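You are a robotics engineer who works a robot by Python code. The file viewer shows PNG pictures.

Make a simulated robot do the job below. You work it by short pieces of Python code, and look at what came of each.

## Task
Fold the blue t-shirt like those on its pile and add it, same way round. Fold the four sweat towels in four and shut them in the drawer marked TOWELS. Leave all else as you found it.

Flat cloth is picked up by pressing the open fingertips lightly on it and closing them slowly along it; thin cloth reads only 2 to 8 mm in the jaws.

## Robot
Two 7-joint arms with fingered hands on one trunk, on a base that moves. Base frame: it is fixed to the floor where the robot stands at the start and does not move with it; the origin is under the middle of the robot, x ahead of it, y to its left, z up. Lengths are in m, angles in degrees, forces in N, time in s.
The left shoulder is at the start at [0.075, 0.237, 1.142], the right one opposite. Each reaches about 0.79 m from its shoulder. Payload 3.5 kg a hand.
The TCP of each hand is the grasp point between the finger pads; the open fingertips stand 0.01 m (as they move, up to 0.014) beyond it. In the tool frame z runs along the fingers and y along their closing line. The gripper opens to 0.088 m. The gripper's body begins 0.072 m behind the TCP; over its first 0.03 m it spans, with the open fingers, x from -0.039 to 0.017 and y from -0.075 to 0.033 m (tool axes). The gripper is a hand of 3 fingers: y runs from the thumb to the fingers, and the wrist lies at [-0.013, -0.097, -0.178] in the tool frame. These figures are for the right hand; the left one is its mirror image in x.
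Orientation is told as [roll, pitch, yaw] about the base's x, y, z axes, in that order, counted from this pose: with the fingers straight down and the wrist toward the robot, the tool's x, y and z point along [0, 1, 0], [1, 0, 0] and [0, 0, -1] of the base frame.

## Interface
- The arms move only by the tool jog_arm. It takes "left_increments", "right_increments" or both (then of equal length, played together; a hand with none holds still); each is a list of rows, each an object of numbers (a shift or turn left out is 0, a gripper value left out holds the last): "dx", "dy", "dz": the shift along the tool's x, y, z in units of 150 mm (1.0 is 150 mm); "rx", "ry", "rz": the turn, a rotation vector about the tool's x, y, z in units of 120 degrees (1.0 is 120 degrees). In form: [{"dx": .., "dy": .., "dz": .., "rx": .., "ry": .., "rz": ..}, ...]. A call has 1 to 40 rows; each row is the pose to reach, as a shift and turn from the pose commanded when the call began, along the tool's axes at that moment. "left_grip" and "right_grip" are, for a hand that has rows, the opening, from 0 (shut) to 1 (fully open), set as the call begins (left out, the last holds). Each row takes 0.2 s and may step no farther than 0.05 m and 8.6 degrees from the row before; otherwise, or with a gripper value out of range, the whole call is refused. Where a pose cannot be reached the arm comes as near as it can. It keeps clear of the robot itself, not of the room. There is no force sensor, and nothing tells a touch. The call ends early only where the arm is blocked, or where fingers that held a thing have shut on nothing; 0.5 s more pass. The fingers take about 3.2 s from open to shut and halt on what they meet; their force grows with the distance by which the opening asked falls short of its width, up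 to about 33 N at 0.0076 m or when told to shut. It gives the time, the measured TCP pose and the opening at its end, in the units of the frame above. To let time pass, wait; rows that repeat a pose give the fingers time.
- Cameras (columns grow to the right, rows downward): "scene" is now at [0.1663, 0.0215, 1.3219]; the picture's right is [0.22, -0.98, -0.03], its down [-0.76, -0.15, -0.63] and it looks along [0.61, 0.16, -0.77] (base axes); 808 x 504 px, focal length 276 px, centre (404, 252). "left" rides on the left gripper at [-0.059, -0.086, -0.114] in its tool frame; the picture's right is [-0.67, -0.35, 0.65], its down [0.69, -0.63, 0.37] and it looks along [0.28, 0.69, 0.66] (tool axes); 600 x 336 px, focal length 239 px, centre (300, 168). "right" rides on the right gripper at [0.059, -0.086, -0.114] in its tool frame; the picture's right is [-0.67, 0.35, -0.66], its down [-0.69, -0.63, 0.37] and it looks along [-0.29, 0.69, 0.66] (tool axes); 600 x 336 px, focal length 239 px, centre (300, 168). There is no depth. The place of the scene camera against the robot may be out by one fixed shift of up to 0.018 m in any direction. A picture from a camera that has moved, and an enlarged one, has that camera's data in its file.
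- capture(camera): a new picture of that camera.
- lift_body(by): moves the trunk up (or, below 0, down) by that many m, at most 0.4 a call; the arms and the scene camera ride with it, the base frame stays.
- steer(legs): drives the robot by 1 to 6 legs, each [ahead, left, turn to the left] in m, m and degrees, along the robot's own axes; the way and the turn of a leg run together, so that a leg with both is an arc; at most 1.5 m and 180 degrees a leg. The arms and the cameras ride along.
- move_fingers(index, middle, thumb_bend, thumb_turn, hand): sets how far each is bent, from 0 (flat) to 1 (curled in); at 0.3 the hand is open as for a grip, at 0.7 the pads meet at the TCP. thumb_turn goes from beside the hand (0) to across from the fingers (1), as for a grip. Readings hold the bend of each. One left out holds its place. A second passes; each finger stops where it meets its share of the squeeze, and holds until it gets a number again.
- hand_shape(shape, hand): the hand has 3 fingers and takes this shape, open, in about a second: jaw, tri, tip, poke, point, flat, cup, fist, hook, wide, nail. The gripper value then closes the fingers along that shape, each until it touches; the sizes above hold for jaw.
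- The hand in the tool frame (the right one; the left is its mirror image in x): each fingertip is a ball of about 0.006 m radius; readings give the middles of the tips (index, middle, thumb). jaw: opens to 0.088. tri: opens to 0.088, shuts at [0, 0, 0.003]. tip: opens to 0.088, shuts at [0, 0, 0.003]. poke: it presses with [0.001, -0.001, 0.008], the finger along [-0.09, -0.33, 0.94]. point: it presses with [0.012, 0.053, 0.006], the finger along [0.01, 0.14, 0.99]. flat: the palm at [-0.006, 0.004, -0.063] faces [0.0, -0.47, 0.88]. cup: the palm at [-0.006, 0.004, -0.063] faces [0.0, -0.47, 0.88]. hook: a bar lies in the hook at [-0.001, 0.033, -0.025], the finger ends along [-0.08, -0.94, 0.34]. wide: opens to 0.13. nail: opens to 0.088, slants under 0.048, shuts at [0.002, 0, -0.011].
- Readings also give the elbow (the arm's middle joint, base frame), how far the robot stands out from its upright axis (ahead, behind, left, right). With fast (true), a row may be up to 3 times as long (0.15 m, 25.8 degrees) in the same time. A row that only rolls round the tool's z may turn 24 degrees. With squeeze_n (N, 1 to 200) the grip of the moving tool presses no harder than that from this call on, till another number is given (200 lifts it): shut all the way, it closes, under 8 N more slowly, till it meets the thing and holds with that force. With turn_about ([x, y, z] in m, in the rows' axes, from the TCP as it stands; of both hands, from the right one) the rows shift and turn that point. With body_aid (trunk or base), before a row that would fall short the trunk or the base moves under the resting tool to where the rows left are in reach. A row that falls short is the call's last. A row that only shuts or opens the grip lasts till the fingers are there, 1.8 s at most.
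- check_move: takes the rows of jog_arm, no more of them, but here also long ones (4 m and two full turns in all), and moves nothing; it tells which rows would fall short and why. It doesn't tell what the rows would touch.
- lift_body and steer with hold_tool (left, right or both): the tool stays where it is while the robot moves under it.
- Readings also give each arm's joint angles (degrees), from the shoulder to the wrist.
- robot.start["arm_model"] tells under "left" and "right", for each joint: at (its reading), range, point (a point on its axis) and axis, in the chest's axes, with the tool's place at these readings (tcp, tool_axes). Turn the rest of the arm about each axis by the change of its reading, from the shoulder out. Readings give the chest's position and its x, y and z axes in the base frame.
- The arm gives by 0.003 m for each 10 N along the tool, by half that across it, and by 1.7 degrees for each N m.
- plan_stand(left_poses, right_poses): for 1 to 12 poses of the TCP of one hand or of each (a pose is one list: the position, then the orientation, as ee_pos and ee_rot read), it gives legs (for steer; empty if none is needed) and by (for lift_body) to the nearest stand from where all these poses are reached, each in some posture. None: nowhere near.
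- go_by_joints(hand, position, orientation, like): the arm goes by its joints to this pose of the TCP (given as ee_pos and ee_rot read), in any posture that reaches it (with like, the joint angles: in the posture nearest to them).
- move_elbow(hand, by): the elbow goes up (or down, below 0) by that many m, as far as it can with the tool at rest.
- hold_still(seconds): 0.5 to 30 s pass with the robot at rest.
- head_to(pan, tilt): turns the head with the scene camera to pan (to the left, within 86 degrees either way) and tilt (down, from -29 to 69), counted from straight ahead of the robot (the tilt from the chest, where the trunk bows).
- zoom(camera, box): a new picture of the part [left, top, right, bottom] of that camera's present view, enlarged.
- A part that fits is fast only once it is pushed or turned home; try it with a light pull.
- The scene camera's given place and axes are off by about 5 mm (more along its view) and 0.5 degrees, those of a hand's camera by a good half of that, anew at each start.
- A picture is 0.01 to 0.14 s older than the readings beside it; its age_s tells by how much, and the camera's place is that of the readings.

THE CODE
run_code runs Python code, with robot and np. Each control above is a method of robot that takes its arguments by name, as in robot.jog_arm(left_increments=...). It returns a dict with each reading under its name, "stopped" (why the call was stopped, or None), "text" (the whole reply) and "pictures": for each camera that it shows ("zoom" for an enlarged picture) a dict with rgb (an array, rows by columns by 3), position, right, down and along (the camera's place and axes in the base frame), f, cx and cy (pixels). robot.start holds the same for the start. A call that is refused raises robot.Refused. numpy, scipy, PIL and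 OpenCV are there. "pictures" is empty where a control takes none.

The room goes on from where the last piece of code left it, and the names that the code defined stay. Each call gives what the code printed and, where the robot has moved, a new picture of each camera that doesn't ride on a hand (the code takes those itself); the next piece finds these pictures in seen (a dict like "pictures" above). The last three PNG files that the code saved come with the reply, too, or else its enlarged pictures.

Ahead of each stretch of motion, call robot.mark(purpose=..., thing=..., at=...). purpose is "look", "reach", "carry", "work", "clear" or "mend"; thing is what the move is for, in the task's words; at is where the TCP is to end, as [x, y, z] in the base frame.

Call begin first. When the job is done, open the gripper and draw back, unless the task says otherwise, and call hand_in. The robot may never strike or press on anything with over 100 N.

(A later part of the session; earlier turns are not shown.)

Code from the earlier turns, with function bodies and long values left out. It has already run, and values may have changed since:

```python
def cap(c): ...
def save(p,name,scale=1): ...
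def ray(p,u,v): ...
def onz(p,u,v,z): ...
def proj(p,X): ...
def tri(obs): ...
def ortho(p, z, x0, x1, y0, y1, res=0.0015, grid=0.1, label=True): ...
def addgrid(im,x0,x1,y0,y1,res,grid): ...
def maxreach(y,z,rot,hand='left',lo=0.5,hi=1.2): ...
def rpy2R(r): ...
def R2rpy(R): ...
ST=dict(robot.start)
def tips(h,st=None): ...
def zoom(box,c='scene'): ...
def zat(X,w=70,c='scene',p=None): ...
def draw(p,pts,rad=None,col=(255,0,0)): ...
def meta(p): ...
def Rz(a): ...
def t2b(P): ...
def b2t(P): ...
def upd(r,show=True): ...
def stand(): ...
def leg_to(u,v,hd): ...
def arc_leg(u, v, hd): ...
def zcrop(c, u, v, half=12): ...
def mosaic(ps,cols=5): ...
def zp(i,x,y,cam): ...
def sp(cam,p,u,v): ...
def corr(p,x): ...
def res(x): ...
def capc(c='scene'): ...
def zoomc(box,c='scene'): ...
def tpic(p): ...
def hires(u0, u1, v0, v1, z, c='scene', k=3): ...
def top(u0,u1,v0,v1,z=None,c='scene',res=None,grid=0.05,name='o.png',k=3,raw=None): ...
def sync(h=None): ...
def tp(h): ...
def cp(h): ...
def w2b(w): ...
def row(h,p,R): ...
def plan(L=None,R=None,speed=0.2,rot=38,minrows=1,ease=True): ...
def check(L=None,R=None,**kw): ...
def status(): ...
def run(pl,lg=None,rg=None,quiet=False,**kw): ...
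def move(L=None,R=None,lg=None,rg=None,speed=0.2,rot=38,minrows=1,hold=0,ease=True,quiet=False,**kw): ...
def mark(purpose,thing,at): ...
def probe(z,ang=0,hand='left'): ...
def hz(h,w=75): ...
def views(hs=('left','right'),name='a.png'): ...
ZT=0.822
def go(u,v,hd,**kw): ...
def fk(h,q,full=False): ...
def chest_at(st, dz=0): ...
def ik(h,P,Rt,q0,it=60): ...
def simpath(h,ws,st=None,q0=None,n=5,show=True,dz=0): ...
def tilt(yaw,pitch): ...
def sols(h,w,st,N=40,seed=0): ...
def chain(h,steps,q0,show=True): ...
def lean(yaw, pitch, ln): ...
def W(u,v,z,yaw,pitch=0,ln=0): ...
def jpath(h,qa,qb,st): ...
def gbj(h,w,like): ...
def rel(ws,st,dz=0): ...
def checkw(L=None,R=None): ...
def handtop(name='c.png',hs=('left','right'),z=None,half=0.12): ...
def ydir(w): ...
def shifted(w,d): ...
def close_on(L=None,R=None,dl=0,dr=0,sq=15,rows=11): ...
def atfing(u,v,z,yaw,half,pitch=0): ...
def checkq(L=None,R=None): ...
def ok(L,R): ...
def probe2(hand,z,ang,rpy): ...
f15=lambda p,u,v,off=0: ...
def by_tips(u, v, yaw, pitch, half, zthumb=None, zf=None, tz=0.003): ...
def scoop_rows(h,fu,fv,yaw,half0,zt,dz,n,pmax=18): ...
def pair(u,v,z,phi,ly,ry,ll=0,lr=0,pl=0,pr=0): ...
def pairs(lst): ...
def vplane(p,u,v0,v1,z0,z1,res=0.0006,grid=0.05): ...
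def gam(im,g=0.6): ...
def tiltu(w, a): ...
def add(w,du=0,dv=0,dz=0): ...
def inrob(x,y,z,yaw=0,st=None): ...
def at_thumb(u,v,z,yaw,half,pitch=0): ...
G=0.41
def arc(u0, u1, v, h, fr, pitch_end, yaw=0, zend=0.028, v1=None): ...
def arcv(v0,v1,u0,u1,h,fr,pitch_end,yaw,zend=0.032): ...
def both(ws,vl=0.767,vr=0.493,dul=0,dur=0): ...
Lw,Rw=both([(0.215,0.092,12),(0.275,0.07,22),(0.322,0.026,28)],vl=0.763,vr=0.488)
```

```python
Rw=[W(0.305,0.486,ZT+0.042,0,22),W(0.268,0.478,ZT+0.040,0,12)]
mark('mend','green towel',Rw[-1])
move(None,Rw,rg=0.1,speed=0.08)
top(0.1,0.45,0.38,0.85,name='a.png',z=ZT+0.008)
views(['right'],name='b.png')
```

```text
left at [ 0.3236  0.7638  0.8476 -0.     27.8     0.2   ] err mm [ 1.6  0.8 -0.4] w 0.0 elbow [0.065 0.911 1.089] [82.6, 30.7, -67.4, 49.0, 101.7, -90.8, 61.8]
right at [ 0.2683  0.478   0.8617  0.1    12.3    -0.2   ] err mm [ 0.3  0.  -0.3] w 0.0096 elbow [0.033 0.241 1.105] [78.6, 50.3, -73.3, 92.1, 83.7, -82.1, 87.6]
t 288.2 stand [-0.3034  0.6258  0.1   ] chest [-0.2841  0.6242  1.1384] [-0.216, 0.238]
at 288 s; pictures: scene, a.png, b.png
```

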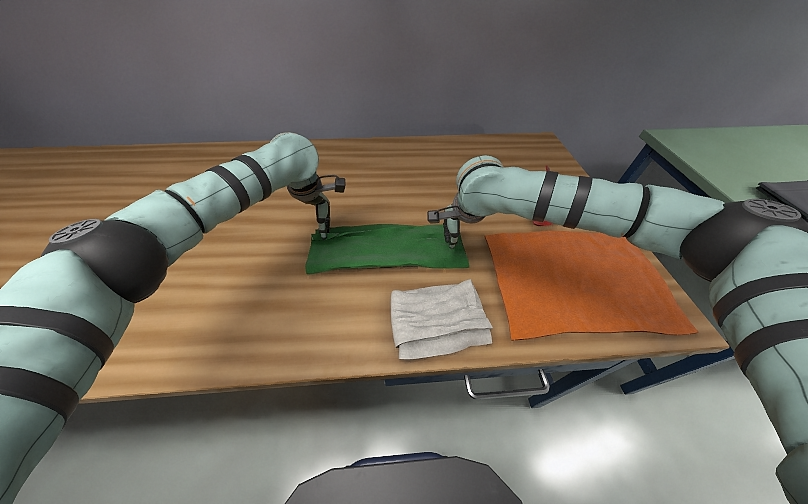

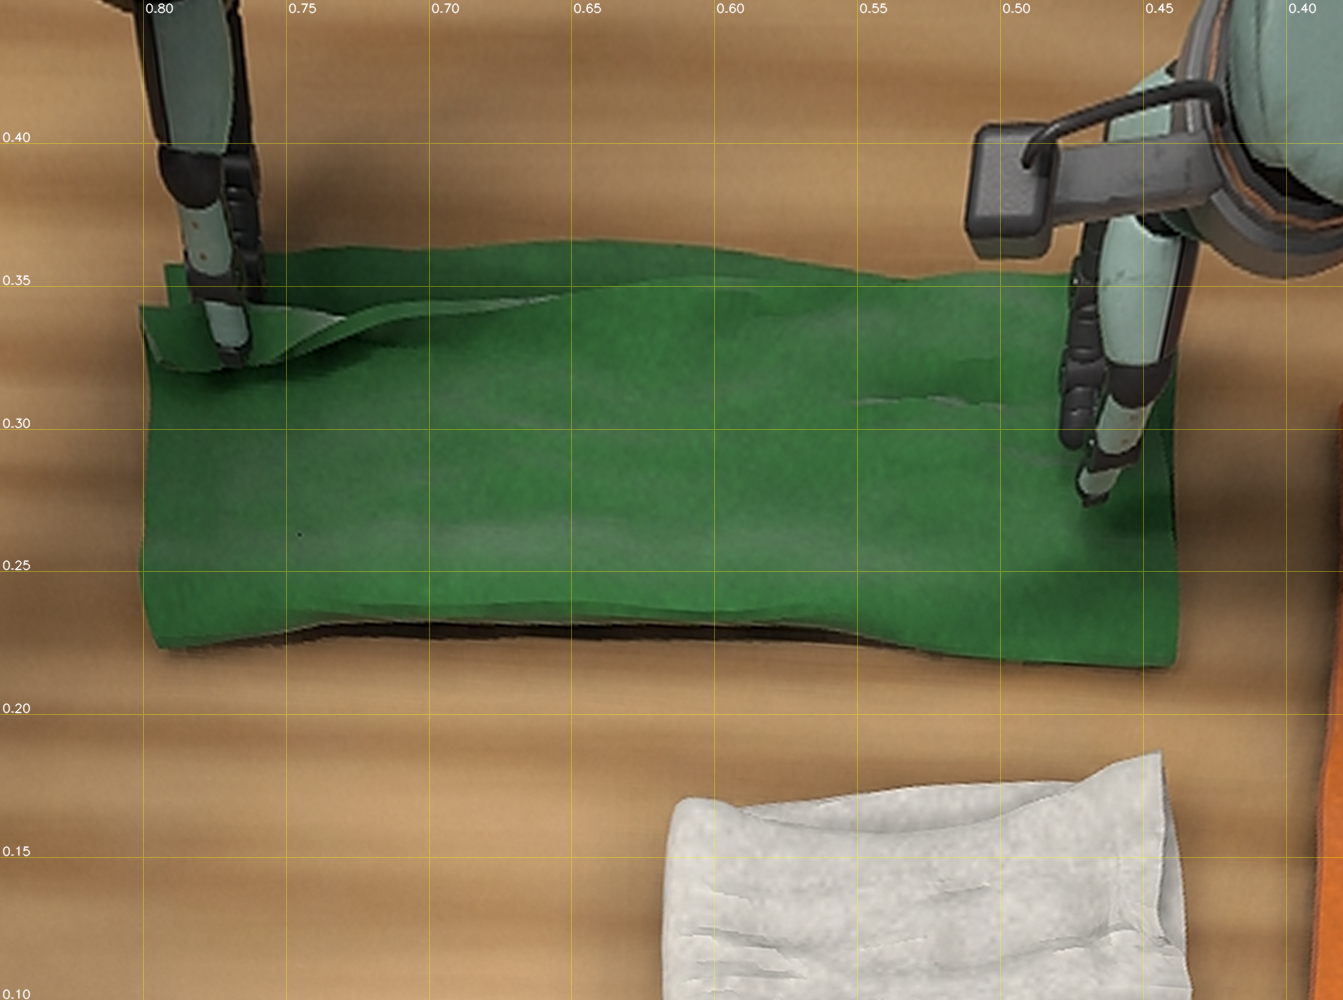

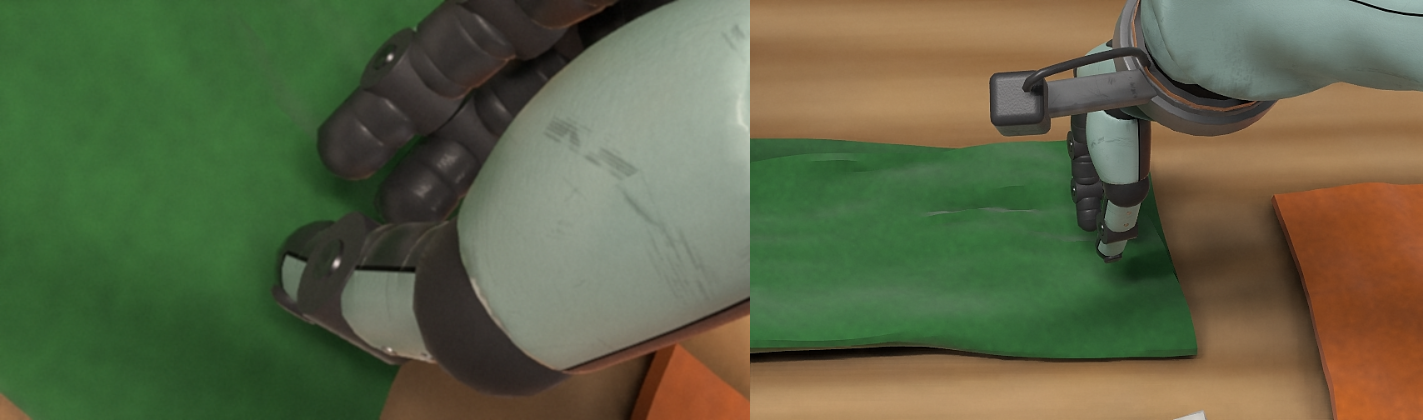

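```python
Lw=[W(0.333,0.763,ZT+0.026,0,25),W(0.355,0.762,ZT+0.030,0,18),W(0.36,0.75,ZT+0.075,-15,8),W(0.32,0.70,ZT+0.09,-45,0)]
Rw=[W(0.267,0.474,ZT+0.055,0,10),W(0.262,0.46,ZT+0.08,0,8),W(0.25,0.42,ZT+0.10,0,4),W(0.23,0.36,ZT+0.11,0,0)]
if check(Lw,Rw,speed=0.1):
    mark('clear','green towel',Lw[-1])
    move(Lw,Rw,lg=G,rg=G,speed=0.1)
top(0.1,0.45,0.38,0.85,name='a.png',z=ZT+0.008,raw='b.png')
```

```text
11 rows: every row is in reach
left at [  0.3209   0.7005   0.9113   0.1      0.1    -45.    ] err mm [ 0.9  0.5 -0.7] w 0.0357 elbow [0.045 0.972 1.084] [76.5, 41.3, -58.5, 76.8, 92.0, -65.9, 21.6]
right at [ 0.2305  0.3607  0.932   0.1     0.2    -0.    ] err mm [0.5 0.7 0. ] w 0.0357 elbow [-0.059  0.138  1.158] [73.6, 78.5, -68.3, 115.7, 76.0, -72.5, 85.3]
t 291.6 stand [-0.3035  0.6258  0.1   ] chest [-0.2848  0.6236  1.1387] [-0.216, 0.238]
at 292 s; pictures: scene, a.png, b.png
```

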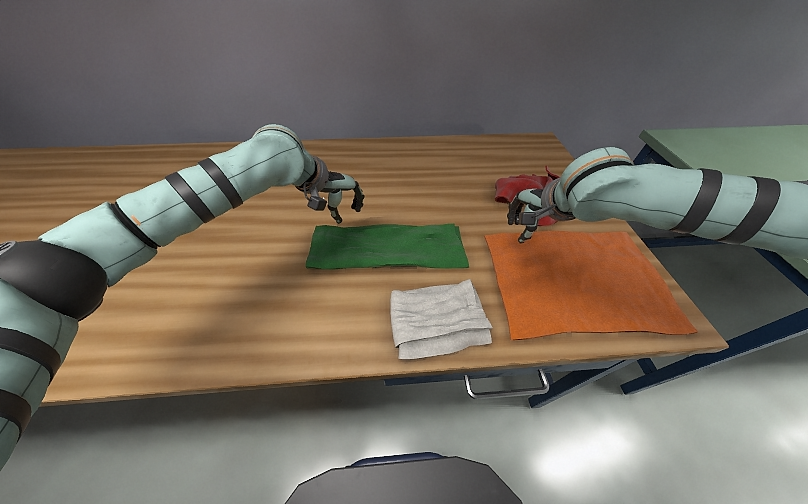

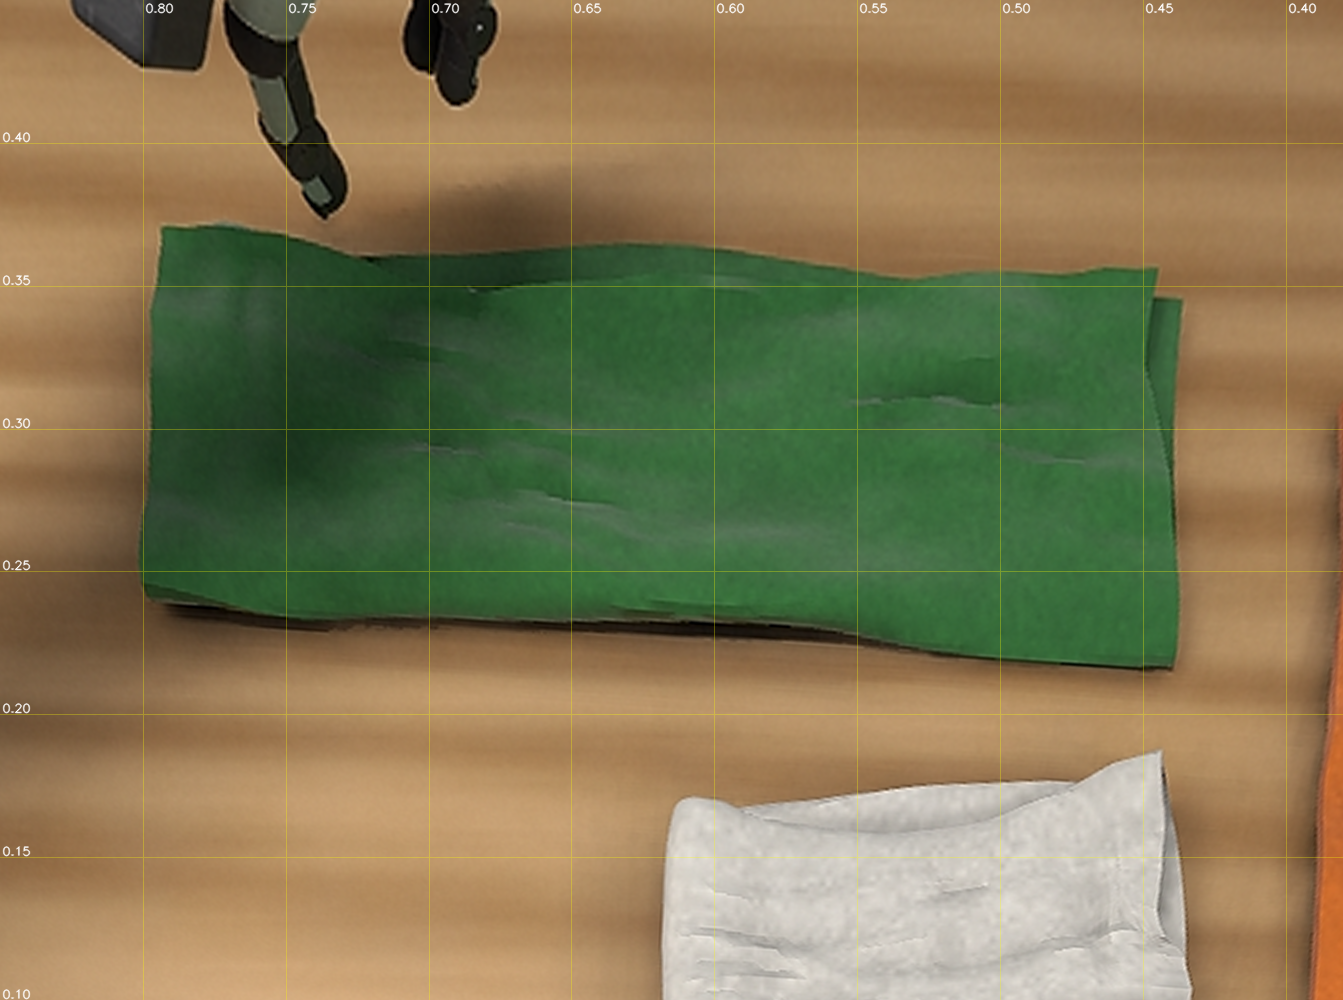

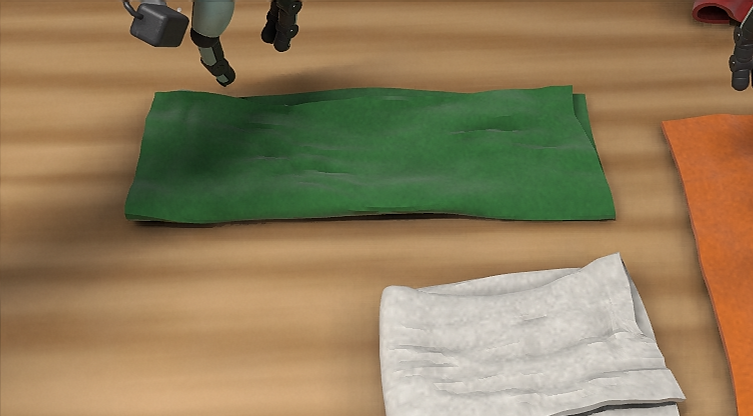

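```python
H2=0.027
def xgrip(u,vthumb,yaw,pitch=6,half=H2,zf=0.8240):
    y=np.radians(yaw)
    return by_tips(u+2*half*np.cos(y),vthumb+2*half*np.sin(y),yaw,pitch,half,zf=zf)
g=xgrip(0.292,0.481,-90)
print(np.round(g,4))
ws=[add(g,dz=0.03),g]+arcv(0.474,0.763,0.292,0.308,0.115,[0.15,0.35,0.55,0.75,0.9,1.0],-25,-90,0.034)
for st in ((-0.305,0.625,0),(-0.305,0.52,0),(-0.33,0.47,0)):
    print(st); simpath('left',ws,st)
```

```text
[  0.292    0.4535   0.8305   0.       6.     -90.    ]
(-0.305, 0.625, 0)
l [  0.292   0.453   0.861   0.      6.    -90.   ] [ 92.  -7. -58.  16. 114. -72. -38.] err 0.038 elbow [0.03 0.71 1.09]
l [  0.292   0.453   0.831   0.      6.    -90.   ] [ 90.  -7. -68.  16. 122. -67. -41.] err 0.044 elbow [0.03 0.71 1.08]
l [  0.293   0.49    0.886   0.     -2.123 -90.   ] [ 94.  -1. -71.  16. 139. -72. -47.] err 0.011 elbow [0.04 0.74 1.1 ]
l [  0.296   0.553   0.942   0.     -6.386 -90.   ] [ 93.  19. -72.  41. 142. -72. -40.] err 0.000 elbow [0.07 0.83 1.12]
l [  0.301   0.641   0.958   0.    -11.492 -90.   ] [ 87.  34. -67.  54. 147. -74. -44.] err 0.000 elbow [0.07 0.92 1.12]
l [  0.306   0.721   0.931   0.    -17.2   -90.   ] [ 79.  41. -61.  52. 154. -80. -54.] err 0.000 elbow [0.05 0.96 1.09]
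l [  0.308   0.756   0.889  -0.    -21.8   -90.   ] [ 73.  39. -58.  44. 159. -85. -63.] err 0.000 elbow [0.04 0.97 1.06]
l [  0.308   0.763   0.856   0.    -25.    -90.   ] [ 71.  34. -54.  33. 161. -91. -69.] err 0.000 elbow [0.04 0.95 1.04]
(-0.305, 0.52, 0)
l [  0.292   0.453   0.861   0.      6.    -90.   ] [ 87.   5. -54.  25. 115. -82. -38.] err 0.000 elbow [0.06 0.67 1.08]
l [  0.292   0.453   0.831   0.      6.    -90.   ] [ 88.  -1. -55.  11. 118. -79. -49.] err 0.001 elbow [0.04 0.64 1.08]
l [  0.293   0.49    0.886   0.     -2.123 -90.   ] [ 81.  19. -52.  45. 120. -81. -35.] err 0.000 elbow [0.06 0.75 1.07]
l [  0.296   0.553   0.942   0.     -6.386 -90.   ] [ 79.  30. -48.  56. 128. -87. -33.] err 0.000 elbow [0.06 0.81 1.08]
l [  0.301   0.641   0.958   0.    -11.492 -90.   ] [ 74.  40. -42.  57. 138. -94. -38.] err 0.000 elbow [0.04 0.86 1.08]
l [  0.306   0.721   0.931   0.    -17.2   -90.   ] [  70.   43.  -37.   45.  147. -103.  -49.] err 0.000 elbow [0.03 0.89 1.07]
l [  0.308   0.756   0.889  -0.    -21.8   -90.   ] [  71.   38.  -34.   25.  152. -111.  -61.] err 0.000 elbow [0.04 0.86 1.06]
l [  0.308   0.763   0.856   0.    -25.    -90.   ] [  72.   35.  -42.   15.  161. -112.  -70.] err 0.010 elbow [0.04 0.85 1.06]
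(-0.33, 0.47, 0)
l [  0.292   0.453   0.861   0.      6.    -90.   ] [ 90.   5. -52.  11. 120. -85. -50.] err 0.002 elbow [0.03 0.61 1.1 ]
l [  0.292   0.453   0.831   0.      6.    -90.   ] [ 89.   3. -64.   7. 131. -81. -55.] err 0.007 elbow [0.03 0.61 1.08]
l [  0.293   0.49    0.886   0.     -2.123 -90.   ] [ 85.  22. -64.  36. 136. -80. -47.] err 0.000 elbow [0.04 0.71 1.09]
l [  0.296   0.553   0.942   0.     -6.386 -90.   ] [ 85.  34. -60.  45. 143. -87. -45.] err 0.000 elbow [0.04 0.77 1.11]
l [  0.301   0.641   0.958   0.    -11.492 -90.   ] [ 82.  41. -55.  39. 153. -98. -50.] err 0.000 elbow [0.03 0.81 1.11]
l [  0.306   0.721   0.931   0.    -17.2   -90.   ] [  81.   39.  -49.   17.  161. -114.  -61.] err 0.008 elbow [0.03 0.8  1.1 ]
l [  0.308   0.756   0.889  -0.    -21.8   -90.   ] [  74.   41.  -45.   17.  161. -114.  -66.] err 0.030 elbow [0.02 0.82 1.08]
l [  0.308   0.763   0.856   0.    -25.    -90.   ] [  70.   40.  -43.   17.  161. -113.  -70.] err 0.043 elbow [0.01 0.82 1.06]
at 292 s; pictures: none, as the robot has not moved
```

```python
for st in ((-0.305,0.625,-25),(-0.305,0.58,-22)):
    print(st); simpath('left',ws,st)
    print(checkq(rel(ws,st),None))
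```

```text
(-0.305, 0.625, -25)
l [  0.292   0.453   0.861   0.      6.    -90.   ] [ 74.  37. -57.  64. 107. -73. -10.] err 0.000 elbow [0.15 0.77 1.06]
l [  0.292   0.453   0.831   0.      6.    -90.   ] [ 71.  34. -57.  61. 105. -70. -14.] err 0.000 elbow [0.15 0.77 1.05]
l [  0.293   0.49    0.886   0.     -2.123 -90.   ] [ 67.  46. -51.  76. 110. -69. -14.] err 0.000 elbow [0.15 0.83 1.06]
l [  0.296   0.553   0.942   0.     -6.386 -90.   ] [ 63.  59. -44.  86. 119. -71. -16.] err 0.000 elbow [0.14 0.9  1.08]
l [  0.301   0.641   0.958   0.    -11.492 -90.   ] [ 51.  71. -34.  90. 133. -71. -28.] err 0.000 elbow [0.11 0.97 1.09]
l [  0.306   0.721   0.931   0.    -17.2   -90.   ] [ 35.  75. -24.  86. 146. -72. -46.] err 0.000 elbow [0.07 1.01 1.07]
l [  0.308   0.756   0.889  -0.    -21.8   -90.   ] [ 27.  72. -19.  79. 152. -76. -57.] err 0.000 elbow [0.06 1.02 1.05]
l [  0.308   0.763   0.856   0.    -25.    -90.   ] [ 25.  67. -18.  73. 154. -78. -64.] err 0.000 elbow [0.05 1.01 1.02]
every row is in reach
(-0.305, 0.58, -22)
l [  0.292   0.453   0.861   0.      6.    -90.   ] [ 72.  39. -56.  68. 109. -74. -12.] err 0.000 elbow [0.14 0.77 1.06]
l [  0.292   0.453   0.831   0.      6.    -90.   ] [ 70.  37. -57.  65. 106. -71. -16.] err 0.000 elbow [0.14 0.76 1.04]
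l [  0.293   0.49    0.886   0.     -2.123 -90.   ] [ 66.  48. -50.  78. 113. -70. -17.] err 0.000 elbow [0.14 0.83 1.06]
l [  0.296   0.553   0.942   0.     -6.386 -90.   ] [ 62.  60. -43.  86. 123. -73. -20.] err 0.000 elbow [0.12 0.89 1.08]
l [  0.301   0.641   0.958   0.    -11.492 -90.   ] [ 51.  71. -34.  87. 137. -75. -32.] err 0.000 elbow [0.09 0.95 1.09]
l [  0.306   0.721   0.931   0.    -17.2   -90.   ] [ 37.  75. -25.  81. 150. -79. -49.] err 0.000 elbow [0.06 0.98 1.07]
l [  0.308   0.756   0.889  -0.    -21.8   -90.   ] [ 31.  71. -21.  72. 156. -83. -59.] err 0.000 elbow [0.04 0.99 1.05]
l [  0.308   0.763   0.856   0.    -25.    -90.   ] [ 29.  67. -20.  66. 158. -86. -65.] err 0.000 elbow [0.04 0.98 1.03]
every row is in reach
at 292 s; pictures: scene
```

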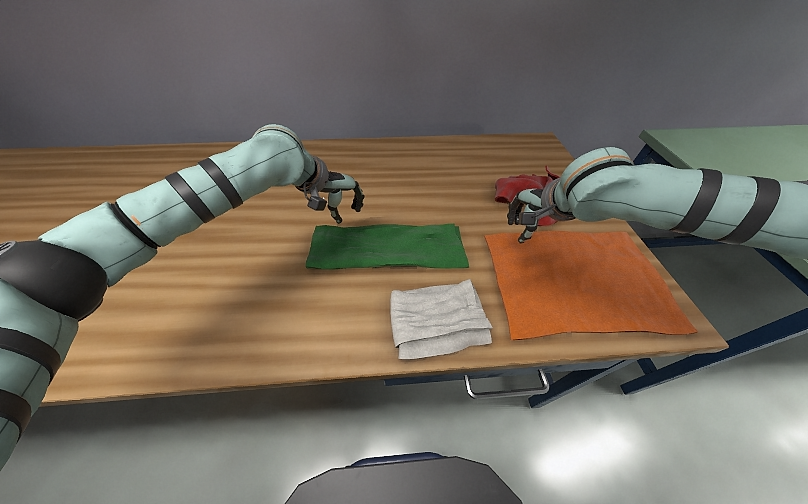

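```python
mark('reach','green towel',g)
go(-0.305,0.61,-20)
Lw=[add(g,dz=0.022)]
if check(Lw,None,speed=0.12):
    move(Lw,None,lg=0.48,speed=0.12)
handtop('c.png',hs=('left',),z=ZT+0.006,half=0.1)
top(0.1,0.45,0.33,0.85,name='a.png',z=ZT+0.008)
```

```text
left at [  0.3088   0.4662   0.911    0.       0.1    -65.1   ] err mm [0. 0. 0.] w 0.0357 elbow [0.143 0.815 1.084] [76.5, 41.3, -58.5, 76.8, 92.0, -65.9, 21.6]
right at [  0.107    0.178    0.9321   0.       0.2    -20.1   ] err mm [0. 0. 0.] w 0.0357 elbow [-0.243  0.067  1.158] [73.6, 78.5, -68.3, 115.6, 76.0, -72.5, 85.3]
t 293.2 stand [ -0.3068   0.6117 -20.    ] chest [-0.2866  0.602   1.1387] [-0.216, 0.238]
5 rows: every row is in reach
left at [  0.2909   0.453    0.852   -0.1      6.2    -90.1   ] err mm [-1.1 -0.4 -0.5] w 0.0409 elbow [0.134 0.766 1.057] [75.2, 30.3, -56.6, 59.1, 106.8, -74.2, -13.8]
right at [  0.1065   0.1772   0.932    0.1      0.2    -20.1   ] err mm [-0.5 -0.8 -0.1] w 0.0357 elbow [-0.243  0.067  1.158] [73.6, 78.6, -68.3, 115.7, 76.0, -72.5, 85.4]
t 294.5 stand [ -0.3068   0.6117 -19.9   ] chest [-0.2872  0.6009  1.1387] [-0.216, 0.238]
at 295 s; pictures: scene, c.png, a.png
```

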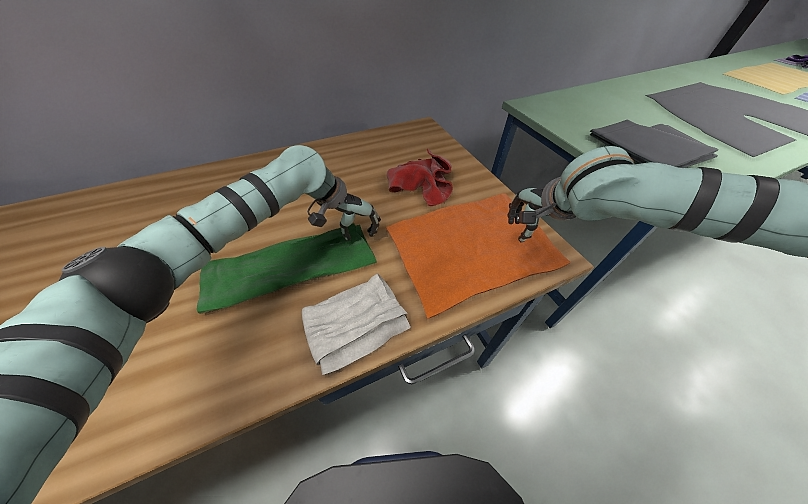

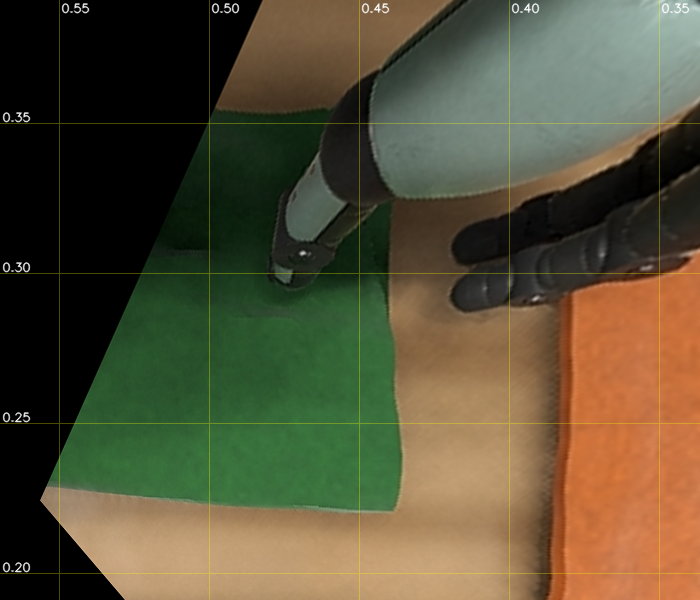

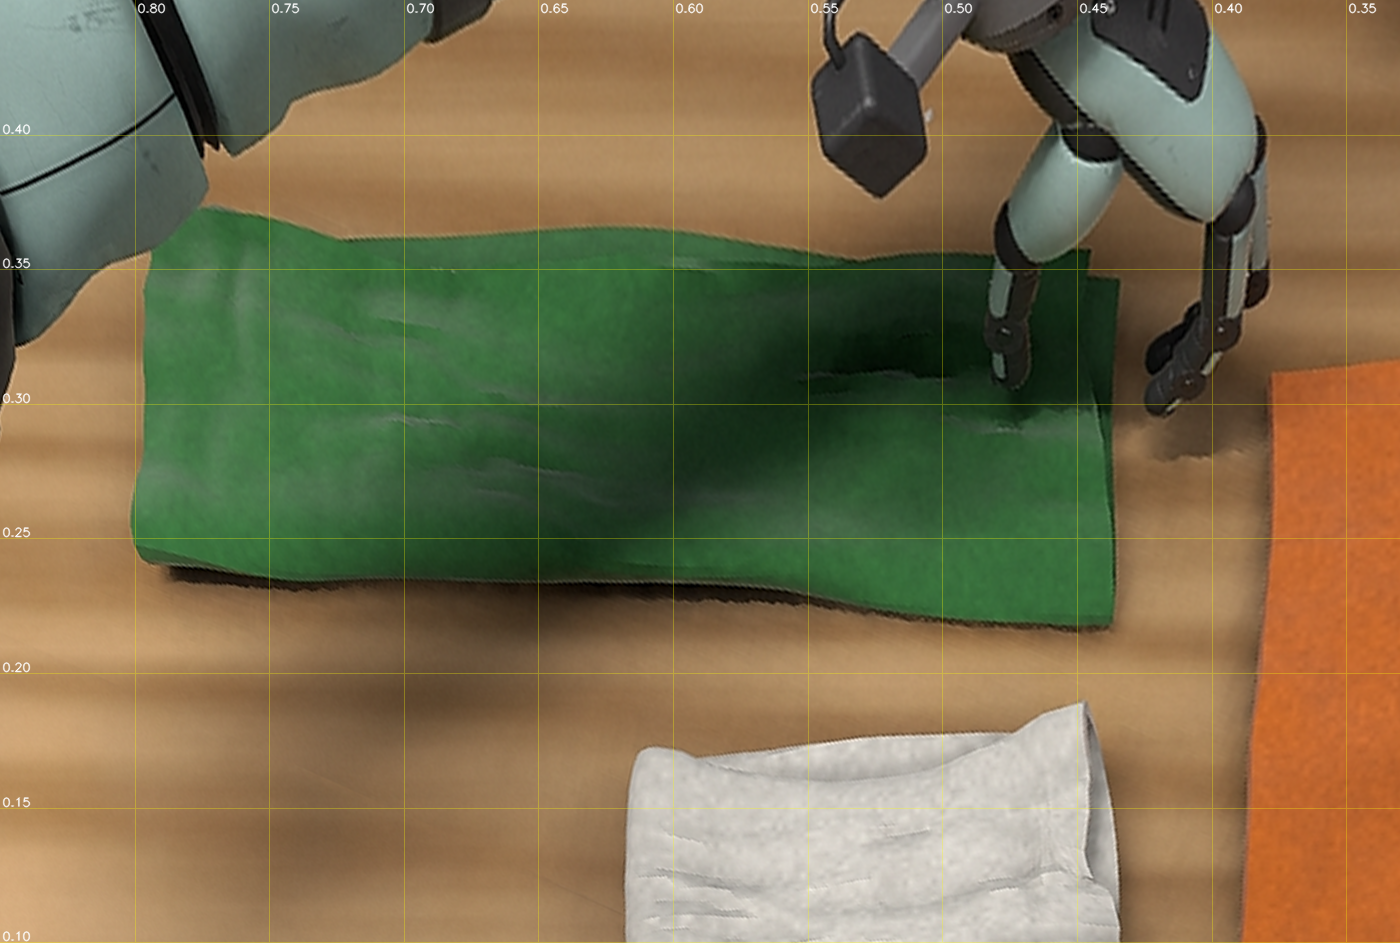

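```python
g=xgrip(0.298,0.480,-90,half=0.0262,zf=0.8238)
move([g],None,speed=0.05)
print(b2t(tips('left')).round(4))
close_on(g,None,dl=-0.018,rows=8)
print(b2t(tips('left')).round(4),ST['left_bend'])
views(['left'],name='a.png')
```

```text
left at [  0.2974   0.4525   0.8323   0.       6.1    -89.9   ] err mm [-0.6 -0.8  2.1] w 0.0415 elbow [0.128 0.756 1.048] [74.3, 27.9, -56.1, 54.0, 106.1, -72.6, -18.2]
right at [  0.106    0.1773   0.9322   0.1      0.1    -20.1   ] err mm [-1.  -0.7  0.1] w 0.0357 elbow [-0.243  0.067  1.158] [73.6, 78.6, -68.3, 115.7, 76.0, -72.5, 85.4]
t 295.6 stand [ -0.3068   0.6116 -19.9   ] chest [-0.2878  0.601   1.1388] [-0.216, 0.238]
[[0.2922 0.4262 0.8265]
 [0.3065 0.4254 0.8263]
 [0.2969 0.4811 0.8319]]
left at [  0.2976   0.4695   0.833    0.       6.2    -89.9   ] err mm [-0.4 -1.8  2.8] w 0.0 elbow [0.13  0.774 1.046] [72.7, 31.0, -55.7, 58.1, 106.3, -73.0, -17.3]
right at [  0.1061   0.1769   0.9318   0.1      0.2    -20.1   ] err mm [-0.9 -1.1 -0.3] w 0.0357 elbow [-0.242  0.067  1.158] [73.6, 78.5, -68.3, 115.5, 76.0, -72.5, 85.3]
t 297.6 stand [ -0.3068   0.6116 -19.9   ] chest [-0.2881  0.6007  1.1387] [-0.216, 0.238]
[[0.2922 0.4648 0.8292]
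 [0.3082 0.4677 0.8279]
 [0.2979 0.4835 0.8314]] [0.68, 0.7, 0.68, 1.0]
at 298 s; pictures: scene, a.png
```

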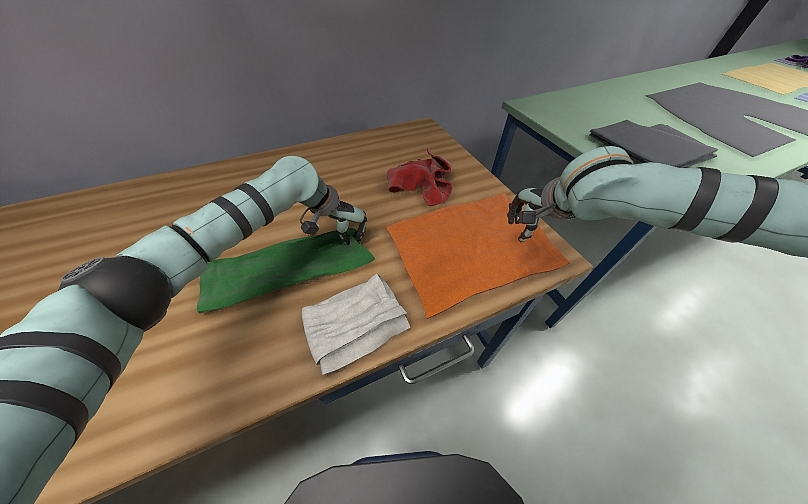

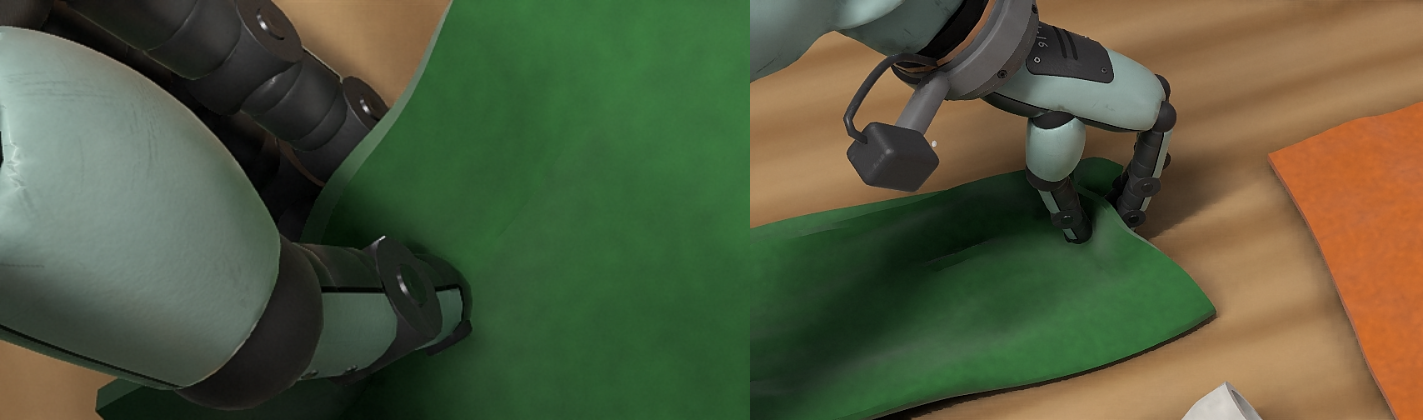

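```python
A=arcv(0.472,0.762,0.298,0.313,0.11,[0.1,0.22,0.35,0.5,0.65,0.8,0.92,1.0],-25,-90,0.034)
print(np.round(A,3))
mark('work','green towel',A[-1])
move(A[:2],None,speed=0.11)
views(['left'],name='a.png')
```

```text
[[  0.298   0.479   0.867   0.     -1.253 -90.   ]
 [  0.3     0.505   0.906   0.     -3.492 -90.   ]
 [  0.302   0.551   0.937   0.     -6.386 -90.   ]
 [  0.306   0.617   0.953   0.    -10.153 -90.   ]
 [  0.309   0.683   0.945  -0.    -14.28  -90.   ]
 [  0.312   0.734   0.915   0.    -18.705 -90.   ]
 [  0.313   0.757   0.881   0.    -22.432 -90.   ]
 [  0.313   0.762   0.856   0.    -25.    -90.   ]]
left at [  0.299    0.5053   0.9059  -0.1     -3.1    -89.7   ] err mm [-0.7  0.1  0.1] w 0.0 elbow [0.135 0.842 1.06 ] [69.4, 43.5, -48.4, 73.9, 112.9, -73.4, -15.6]
right at [  0.1067   0.1775   0.932    0.1      0.2    -20.1   ] err mm [-0.4 -0.5 -0.1] w 0.0357 elbow [-0.242  0.067  1.158] [73.6, 78.6, -68.3, 115.6, 76.0, -72.5, 85.3]
t 299.3 stand [ -0.3068   0.6116 -19.9   ] chest [-0.2873  0.6013  1.1387] [-0.216, 0.238]
at 299 s; pictures: scene, a.png
```

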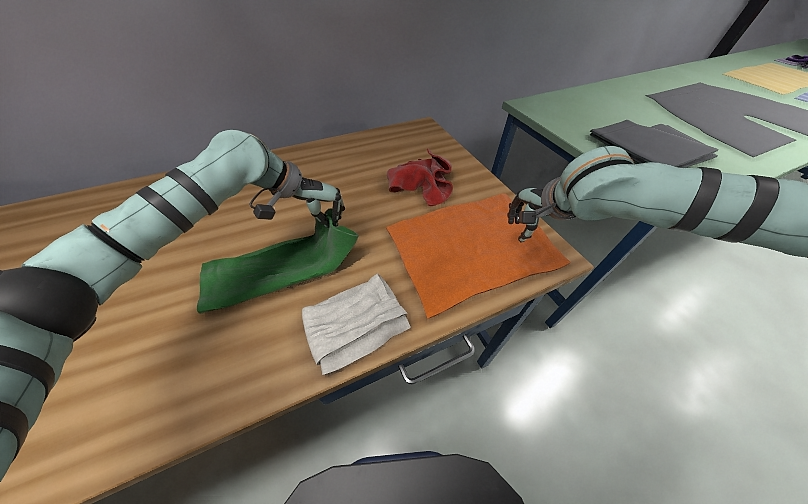

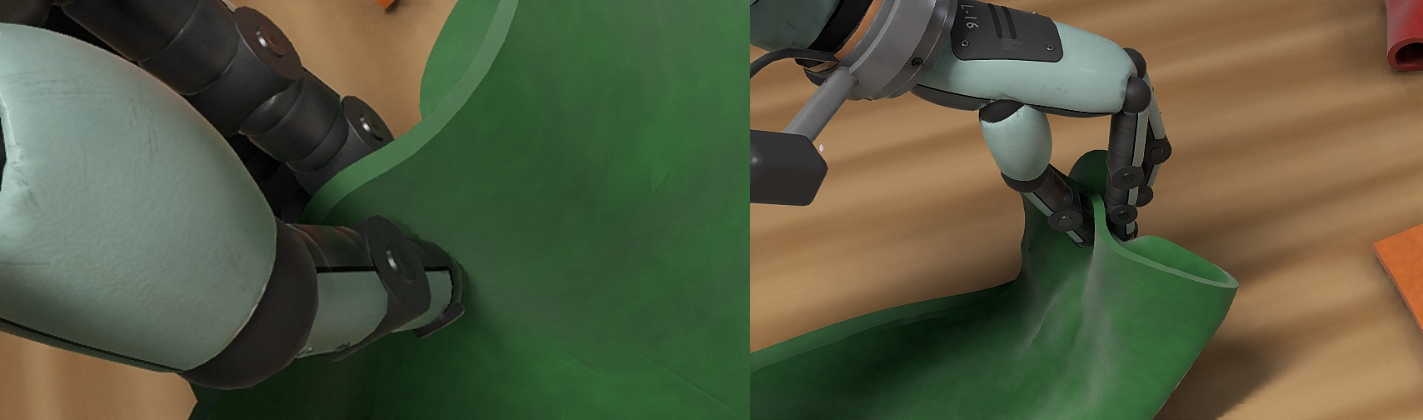

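```python
if check(A[2:],None,speed=0.13):
    move(A[2:],None,speed=0.13)
top(0.15,0.45,0.5,0.9,name='a.png',z=ZT+0.014)
views(['left'],name='b.png')
```

```text
14 rows: every row is in reach
left at [  0.3116   0.762    0.8567   0.     -24.9    -89.9   ] err mm [-1.4 -0.   0.7] w 0.0 elbow [0.042 0.991 1.003] [33.1, 58.9, -16.0, 67.5, 147.5, -86.7, -57.7]
right at [  0.1068   0.1784   0.9323   0.       0.2    -20.1   ] err mm [-0.3  0.4  0.2] w 0.0357 elbow [-0.242  0.067  1.158] [73.5, 78.3, -68.3, 115.4, 75.9, -72.4, 85.2]
t 303.2 stand [ -0.3068   0.6117 -19.9   ] chest [-0.288   0.6026  1.1396] [-0.216, 0.238]
at 303 s; pictures: scene, a.png, b.png
```

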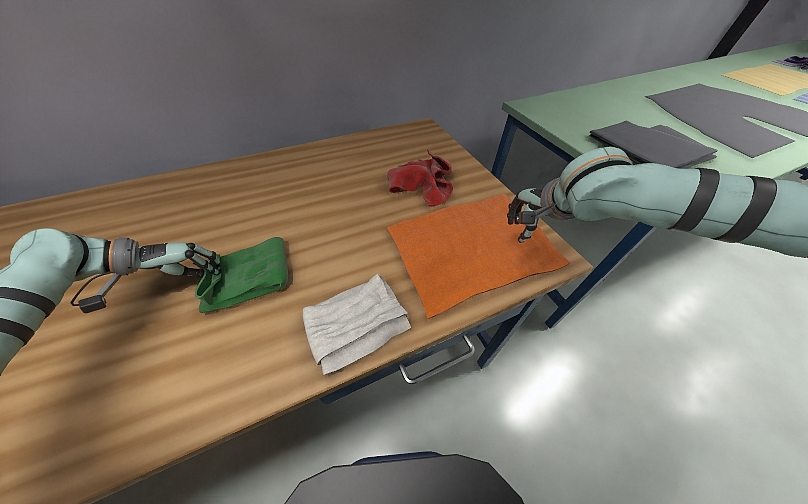

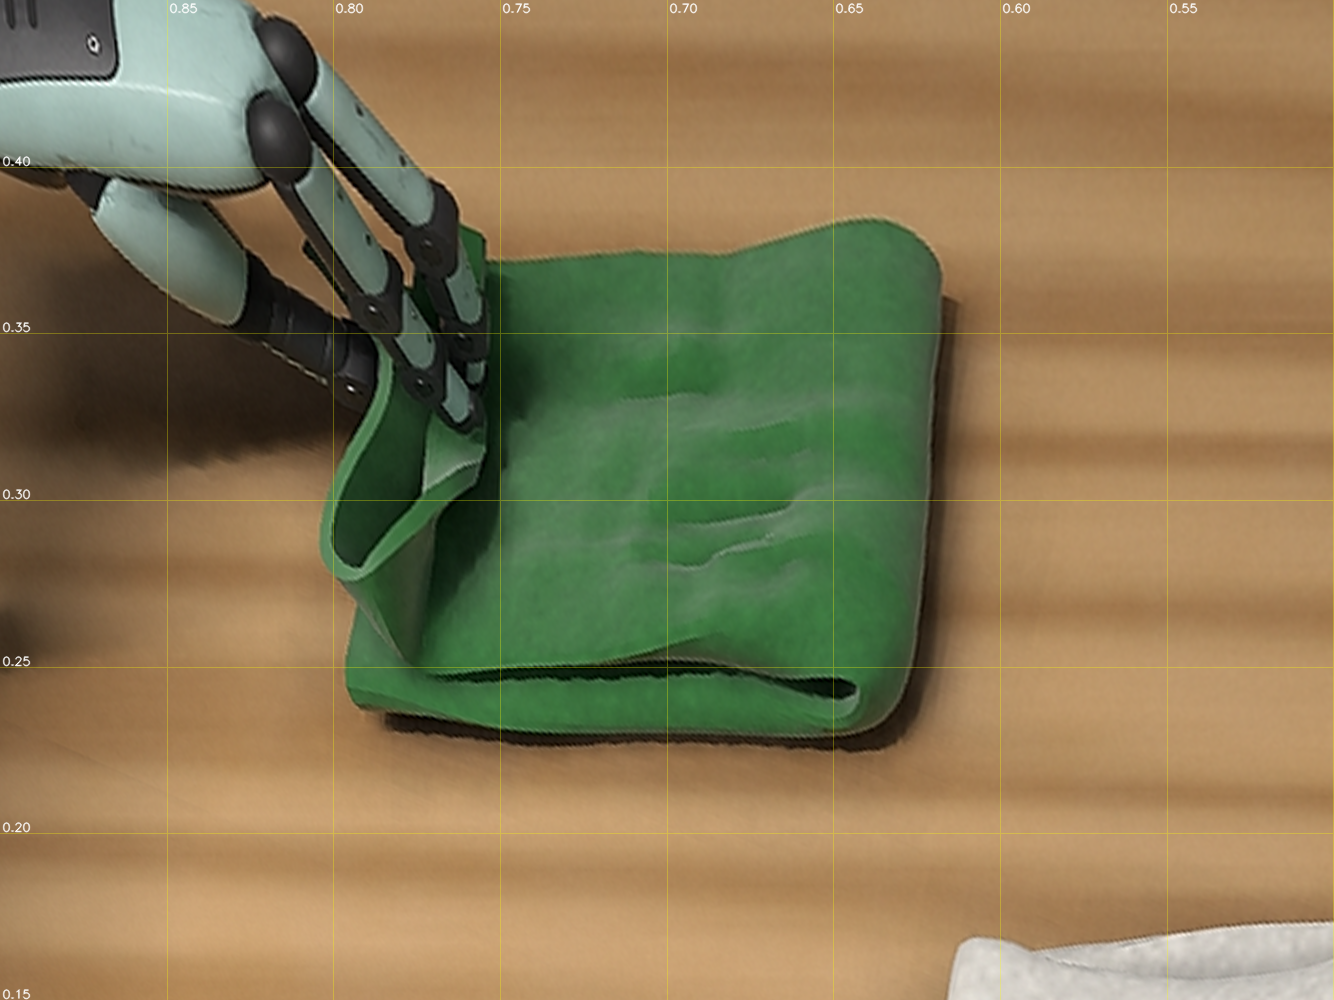

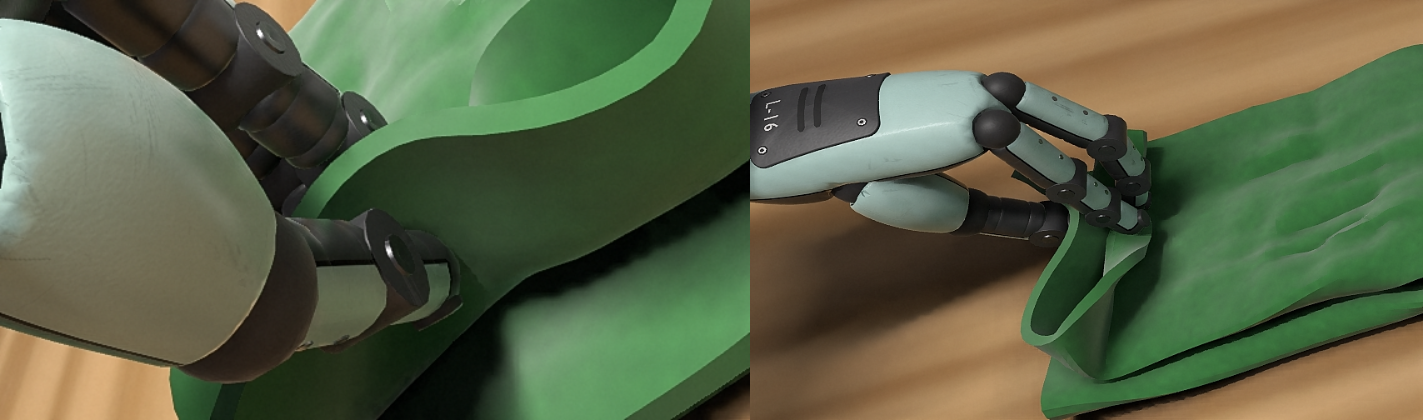

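```python
Lw=[W(0.311,0.772,ZT+0.034,-90,-23),W(0.309,0.797,ZT+0.034,-88,-16),W(0.305,0.825,ZT+0.038,-80,-8),W(0.29,0.84,ZT+0.10,-60,-2)]
if check(Lw,None,speed=0.07):
    mark('clear','green towel',Lw[-1])
    move(Lw,None,lg=G,speed=0.07)
top(0.15,0.45,0.5,0.9,name='a.png',z=ZT+0.014,raw='b.png')
```

```text
11 rows: every row is in reach
left at [  0.2891   0.8394   0.9219   0.1     -2.     -60.2   ] err mm [-0.9 -0.6 -0.1] w 0.036 elbow [-0.007  1.071  1.123] [20.2, 88.0, -15.5, 97.5, 124.4, -59.8, -18.4]
right at [  0.107    0.1785   0.9322   0.       0.2    -20.1   ] err mm [-0.   0.5  0.1] w 0.0357 elbow [-0.242  0.067  1.158] [73.5, 78.3, -68.3, 115.3, 75.9, -72.4, 85.2]
t 305.9 stand [ -0.3068   0.6116 -19.9   ] chest [-0.288   0.603   1.1396] [-0.216, 0.238]
at 306 s; pictures: scene, a.png, b.png
```

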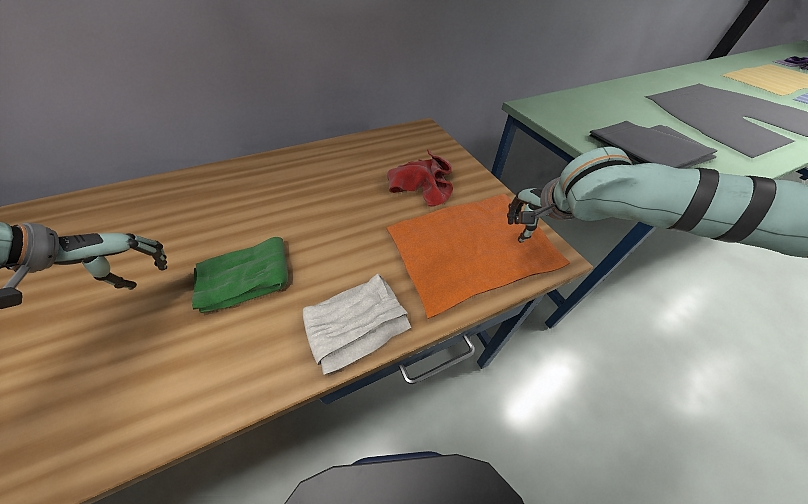

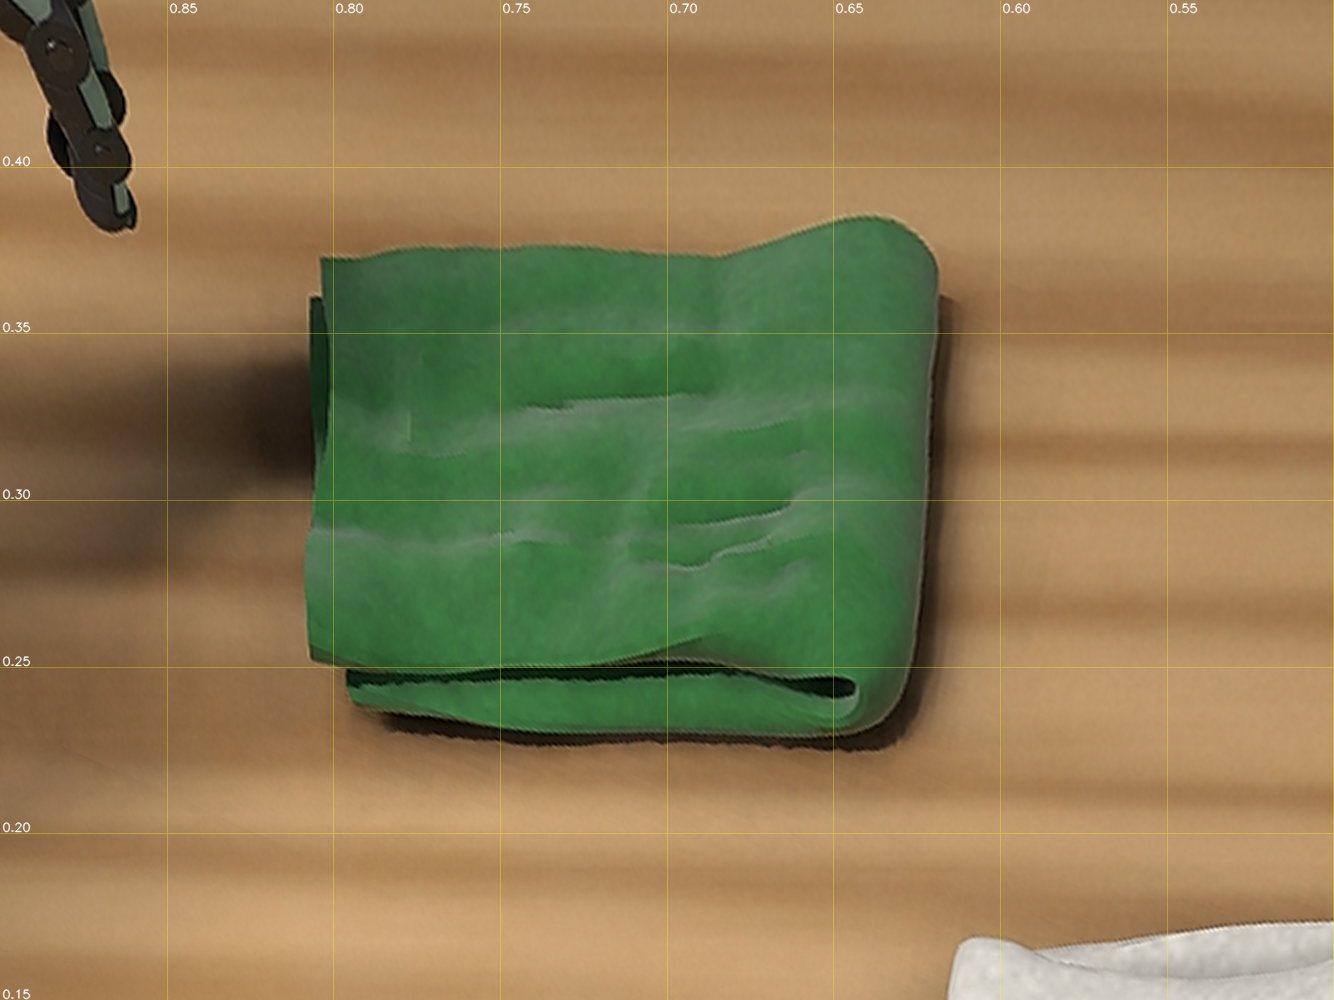

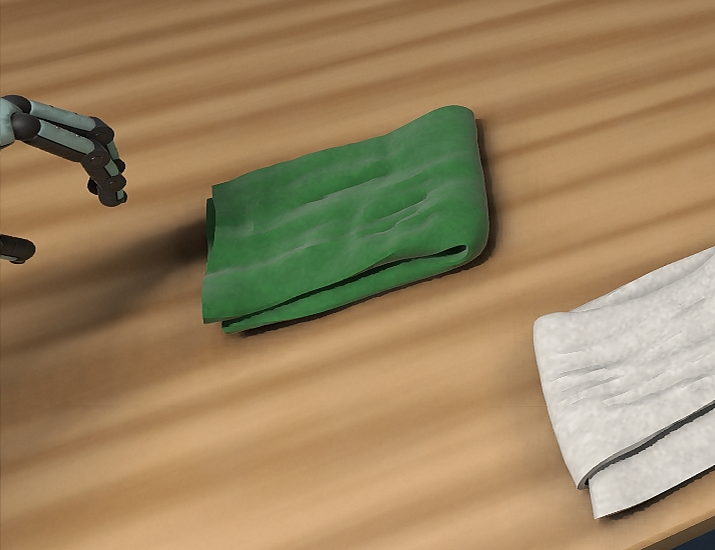

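```python
QT2=top(0.28,0.68,0.0,0.4,name='c.png',z=ZT+0.02)
mark('reach','orange towel',[0.29,0.06,ZT+0.03])
go(-0.40,0.215,0)
QT3=top(-0.02,0.66,-0.05,0.48,name='a.png',z=ZT+0.004,raw='b.png')
```

```text
left at [  0.0816   0.6361   0.9213   0.      -2.1    -40.4   ] err mm [0. 0. 0.] w 0.036 elbow [-0.275  0.751  1.123] [20.3, 88.0, -15.5, 97.3, 124.5, -60.0, -18.6]
right at [ 0.1348 -0.0479  0.9329 -0.1     0.2    -0.2   ] err mm [0. 0. 0.] w 0.0357 elbow [-0.155 -0.272  1.158] [73.5, 78.3, -68.3, 115.3, 75.9, -72.4, 85.2]
t 308.5 stand [-0.3977  0.2163 -0.1   ] chest [-0.3811  0.2172  1.1396] [-0.217, 0.238]
at 309 s; pictures: scene, c.png, a.png, b.png
```

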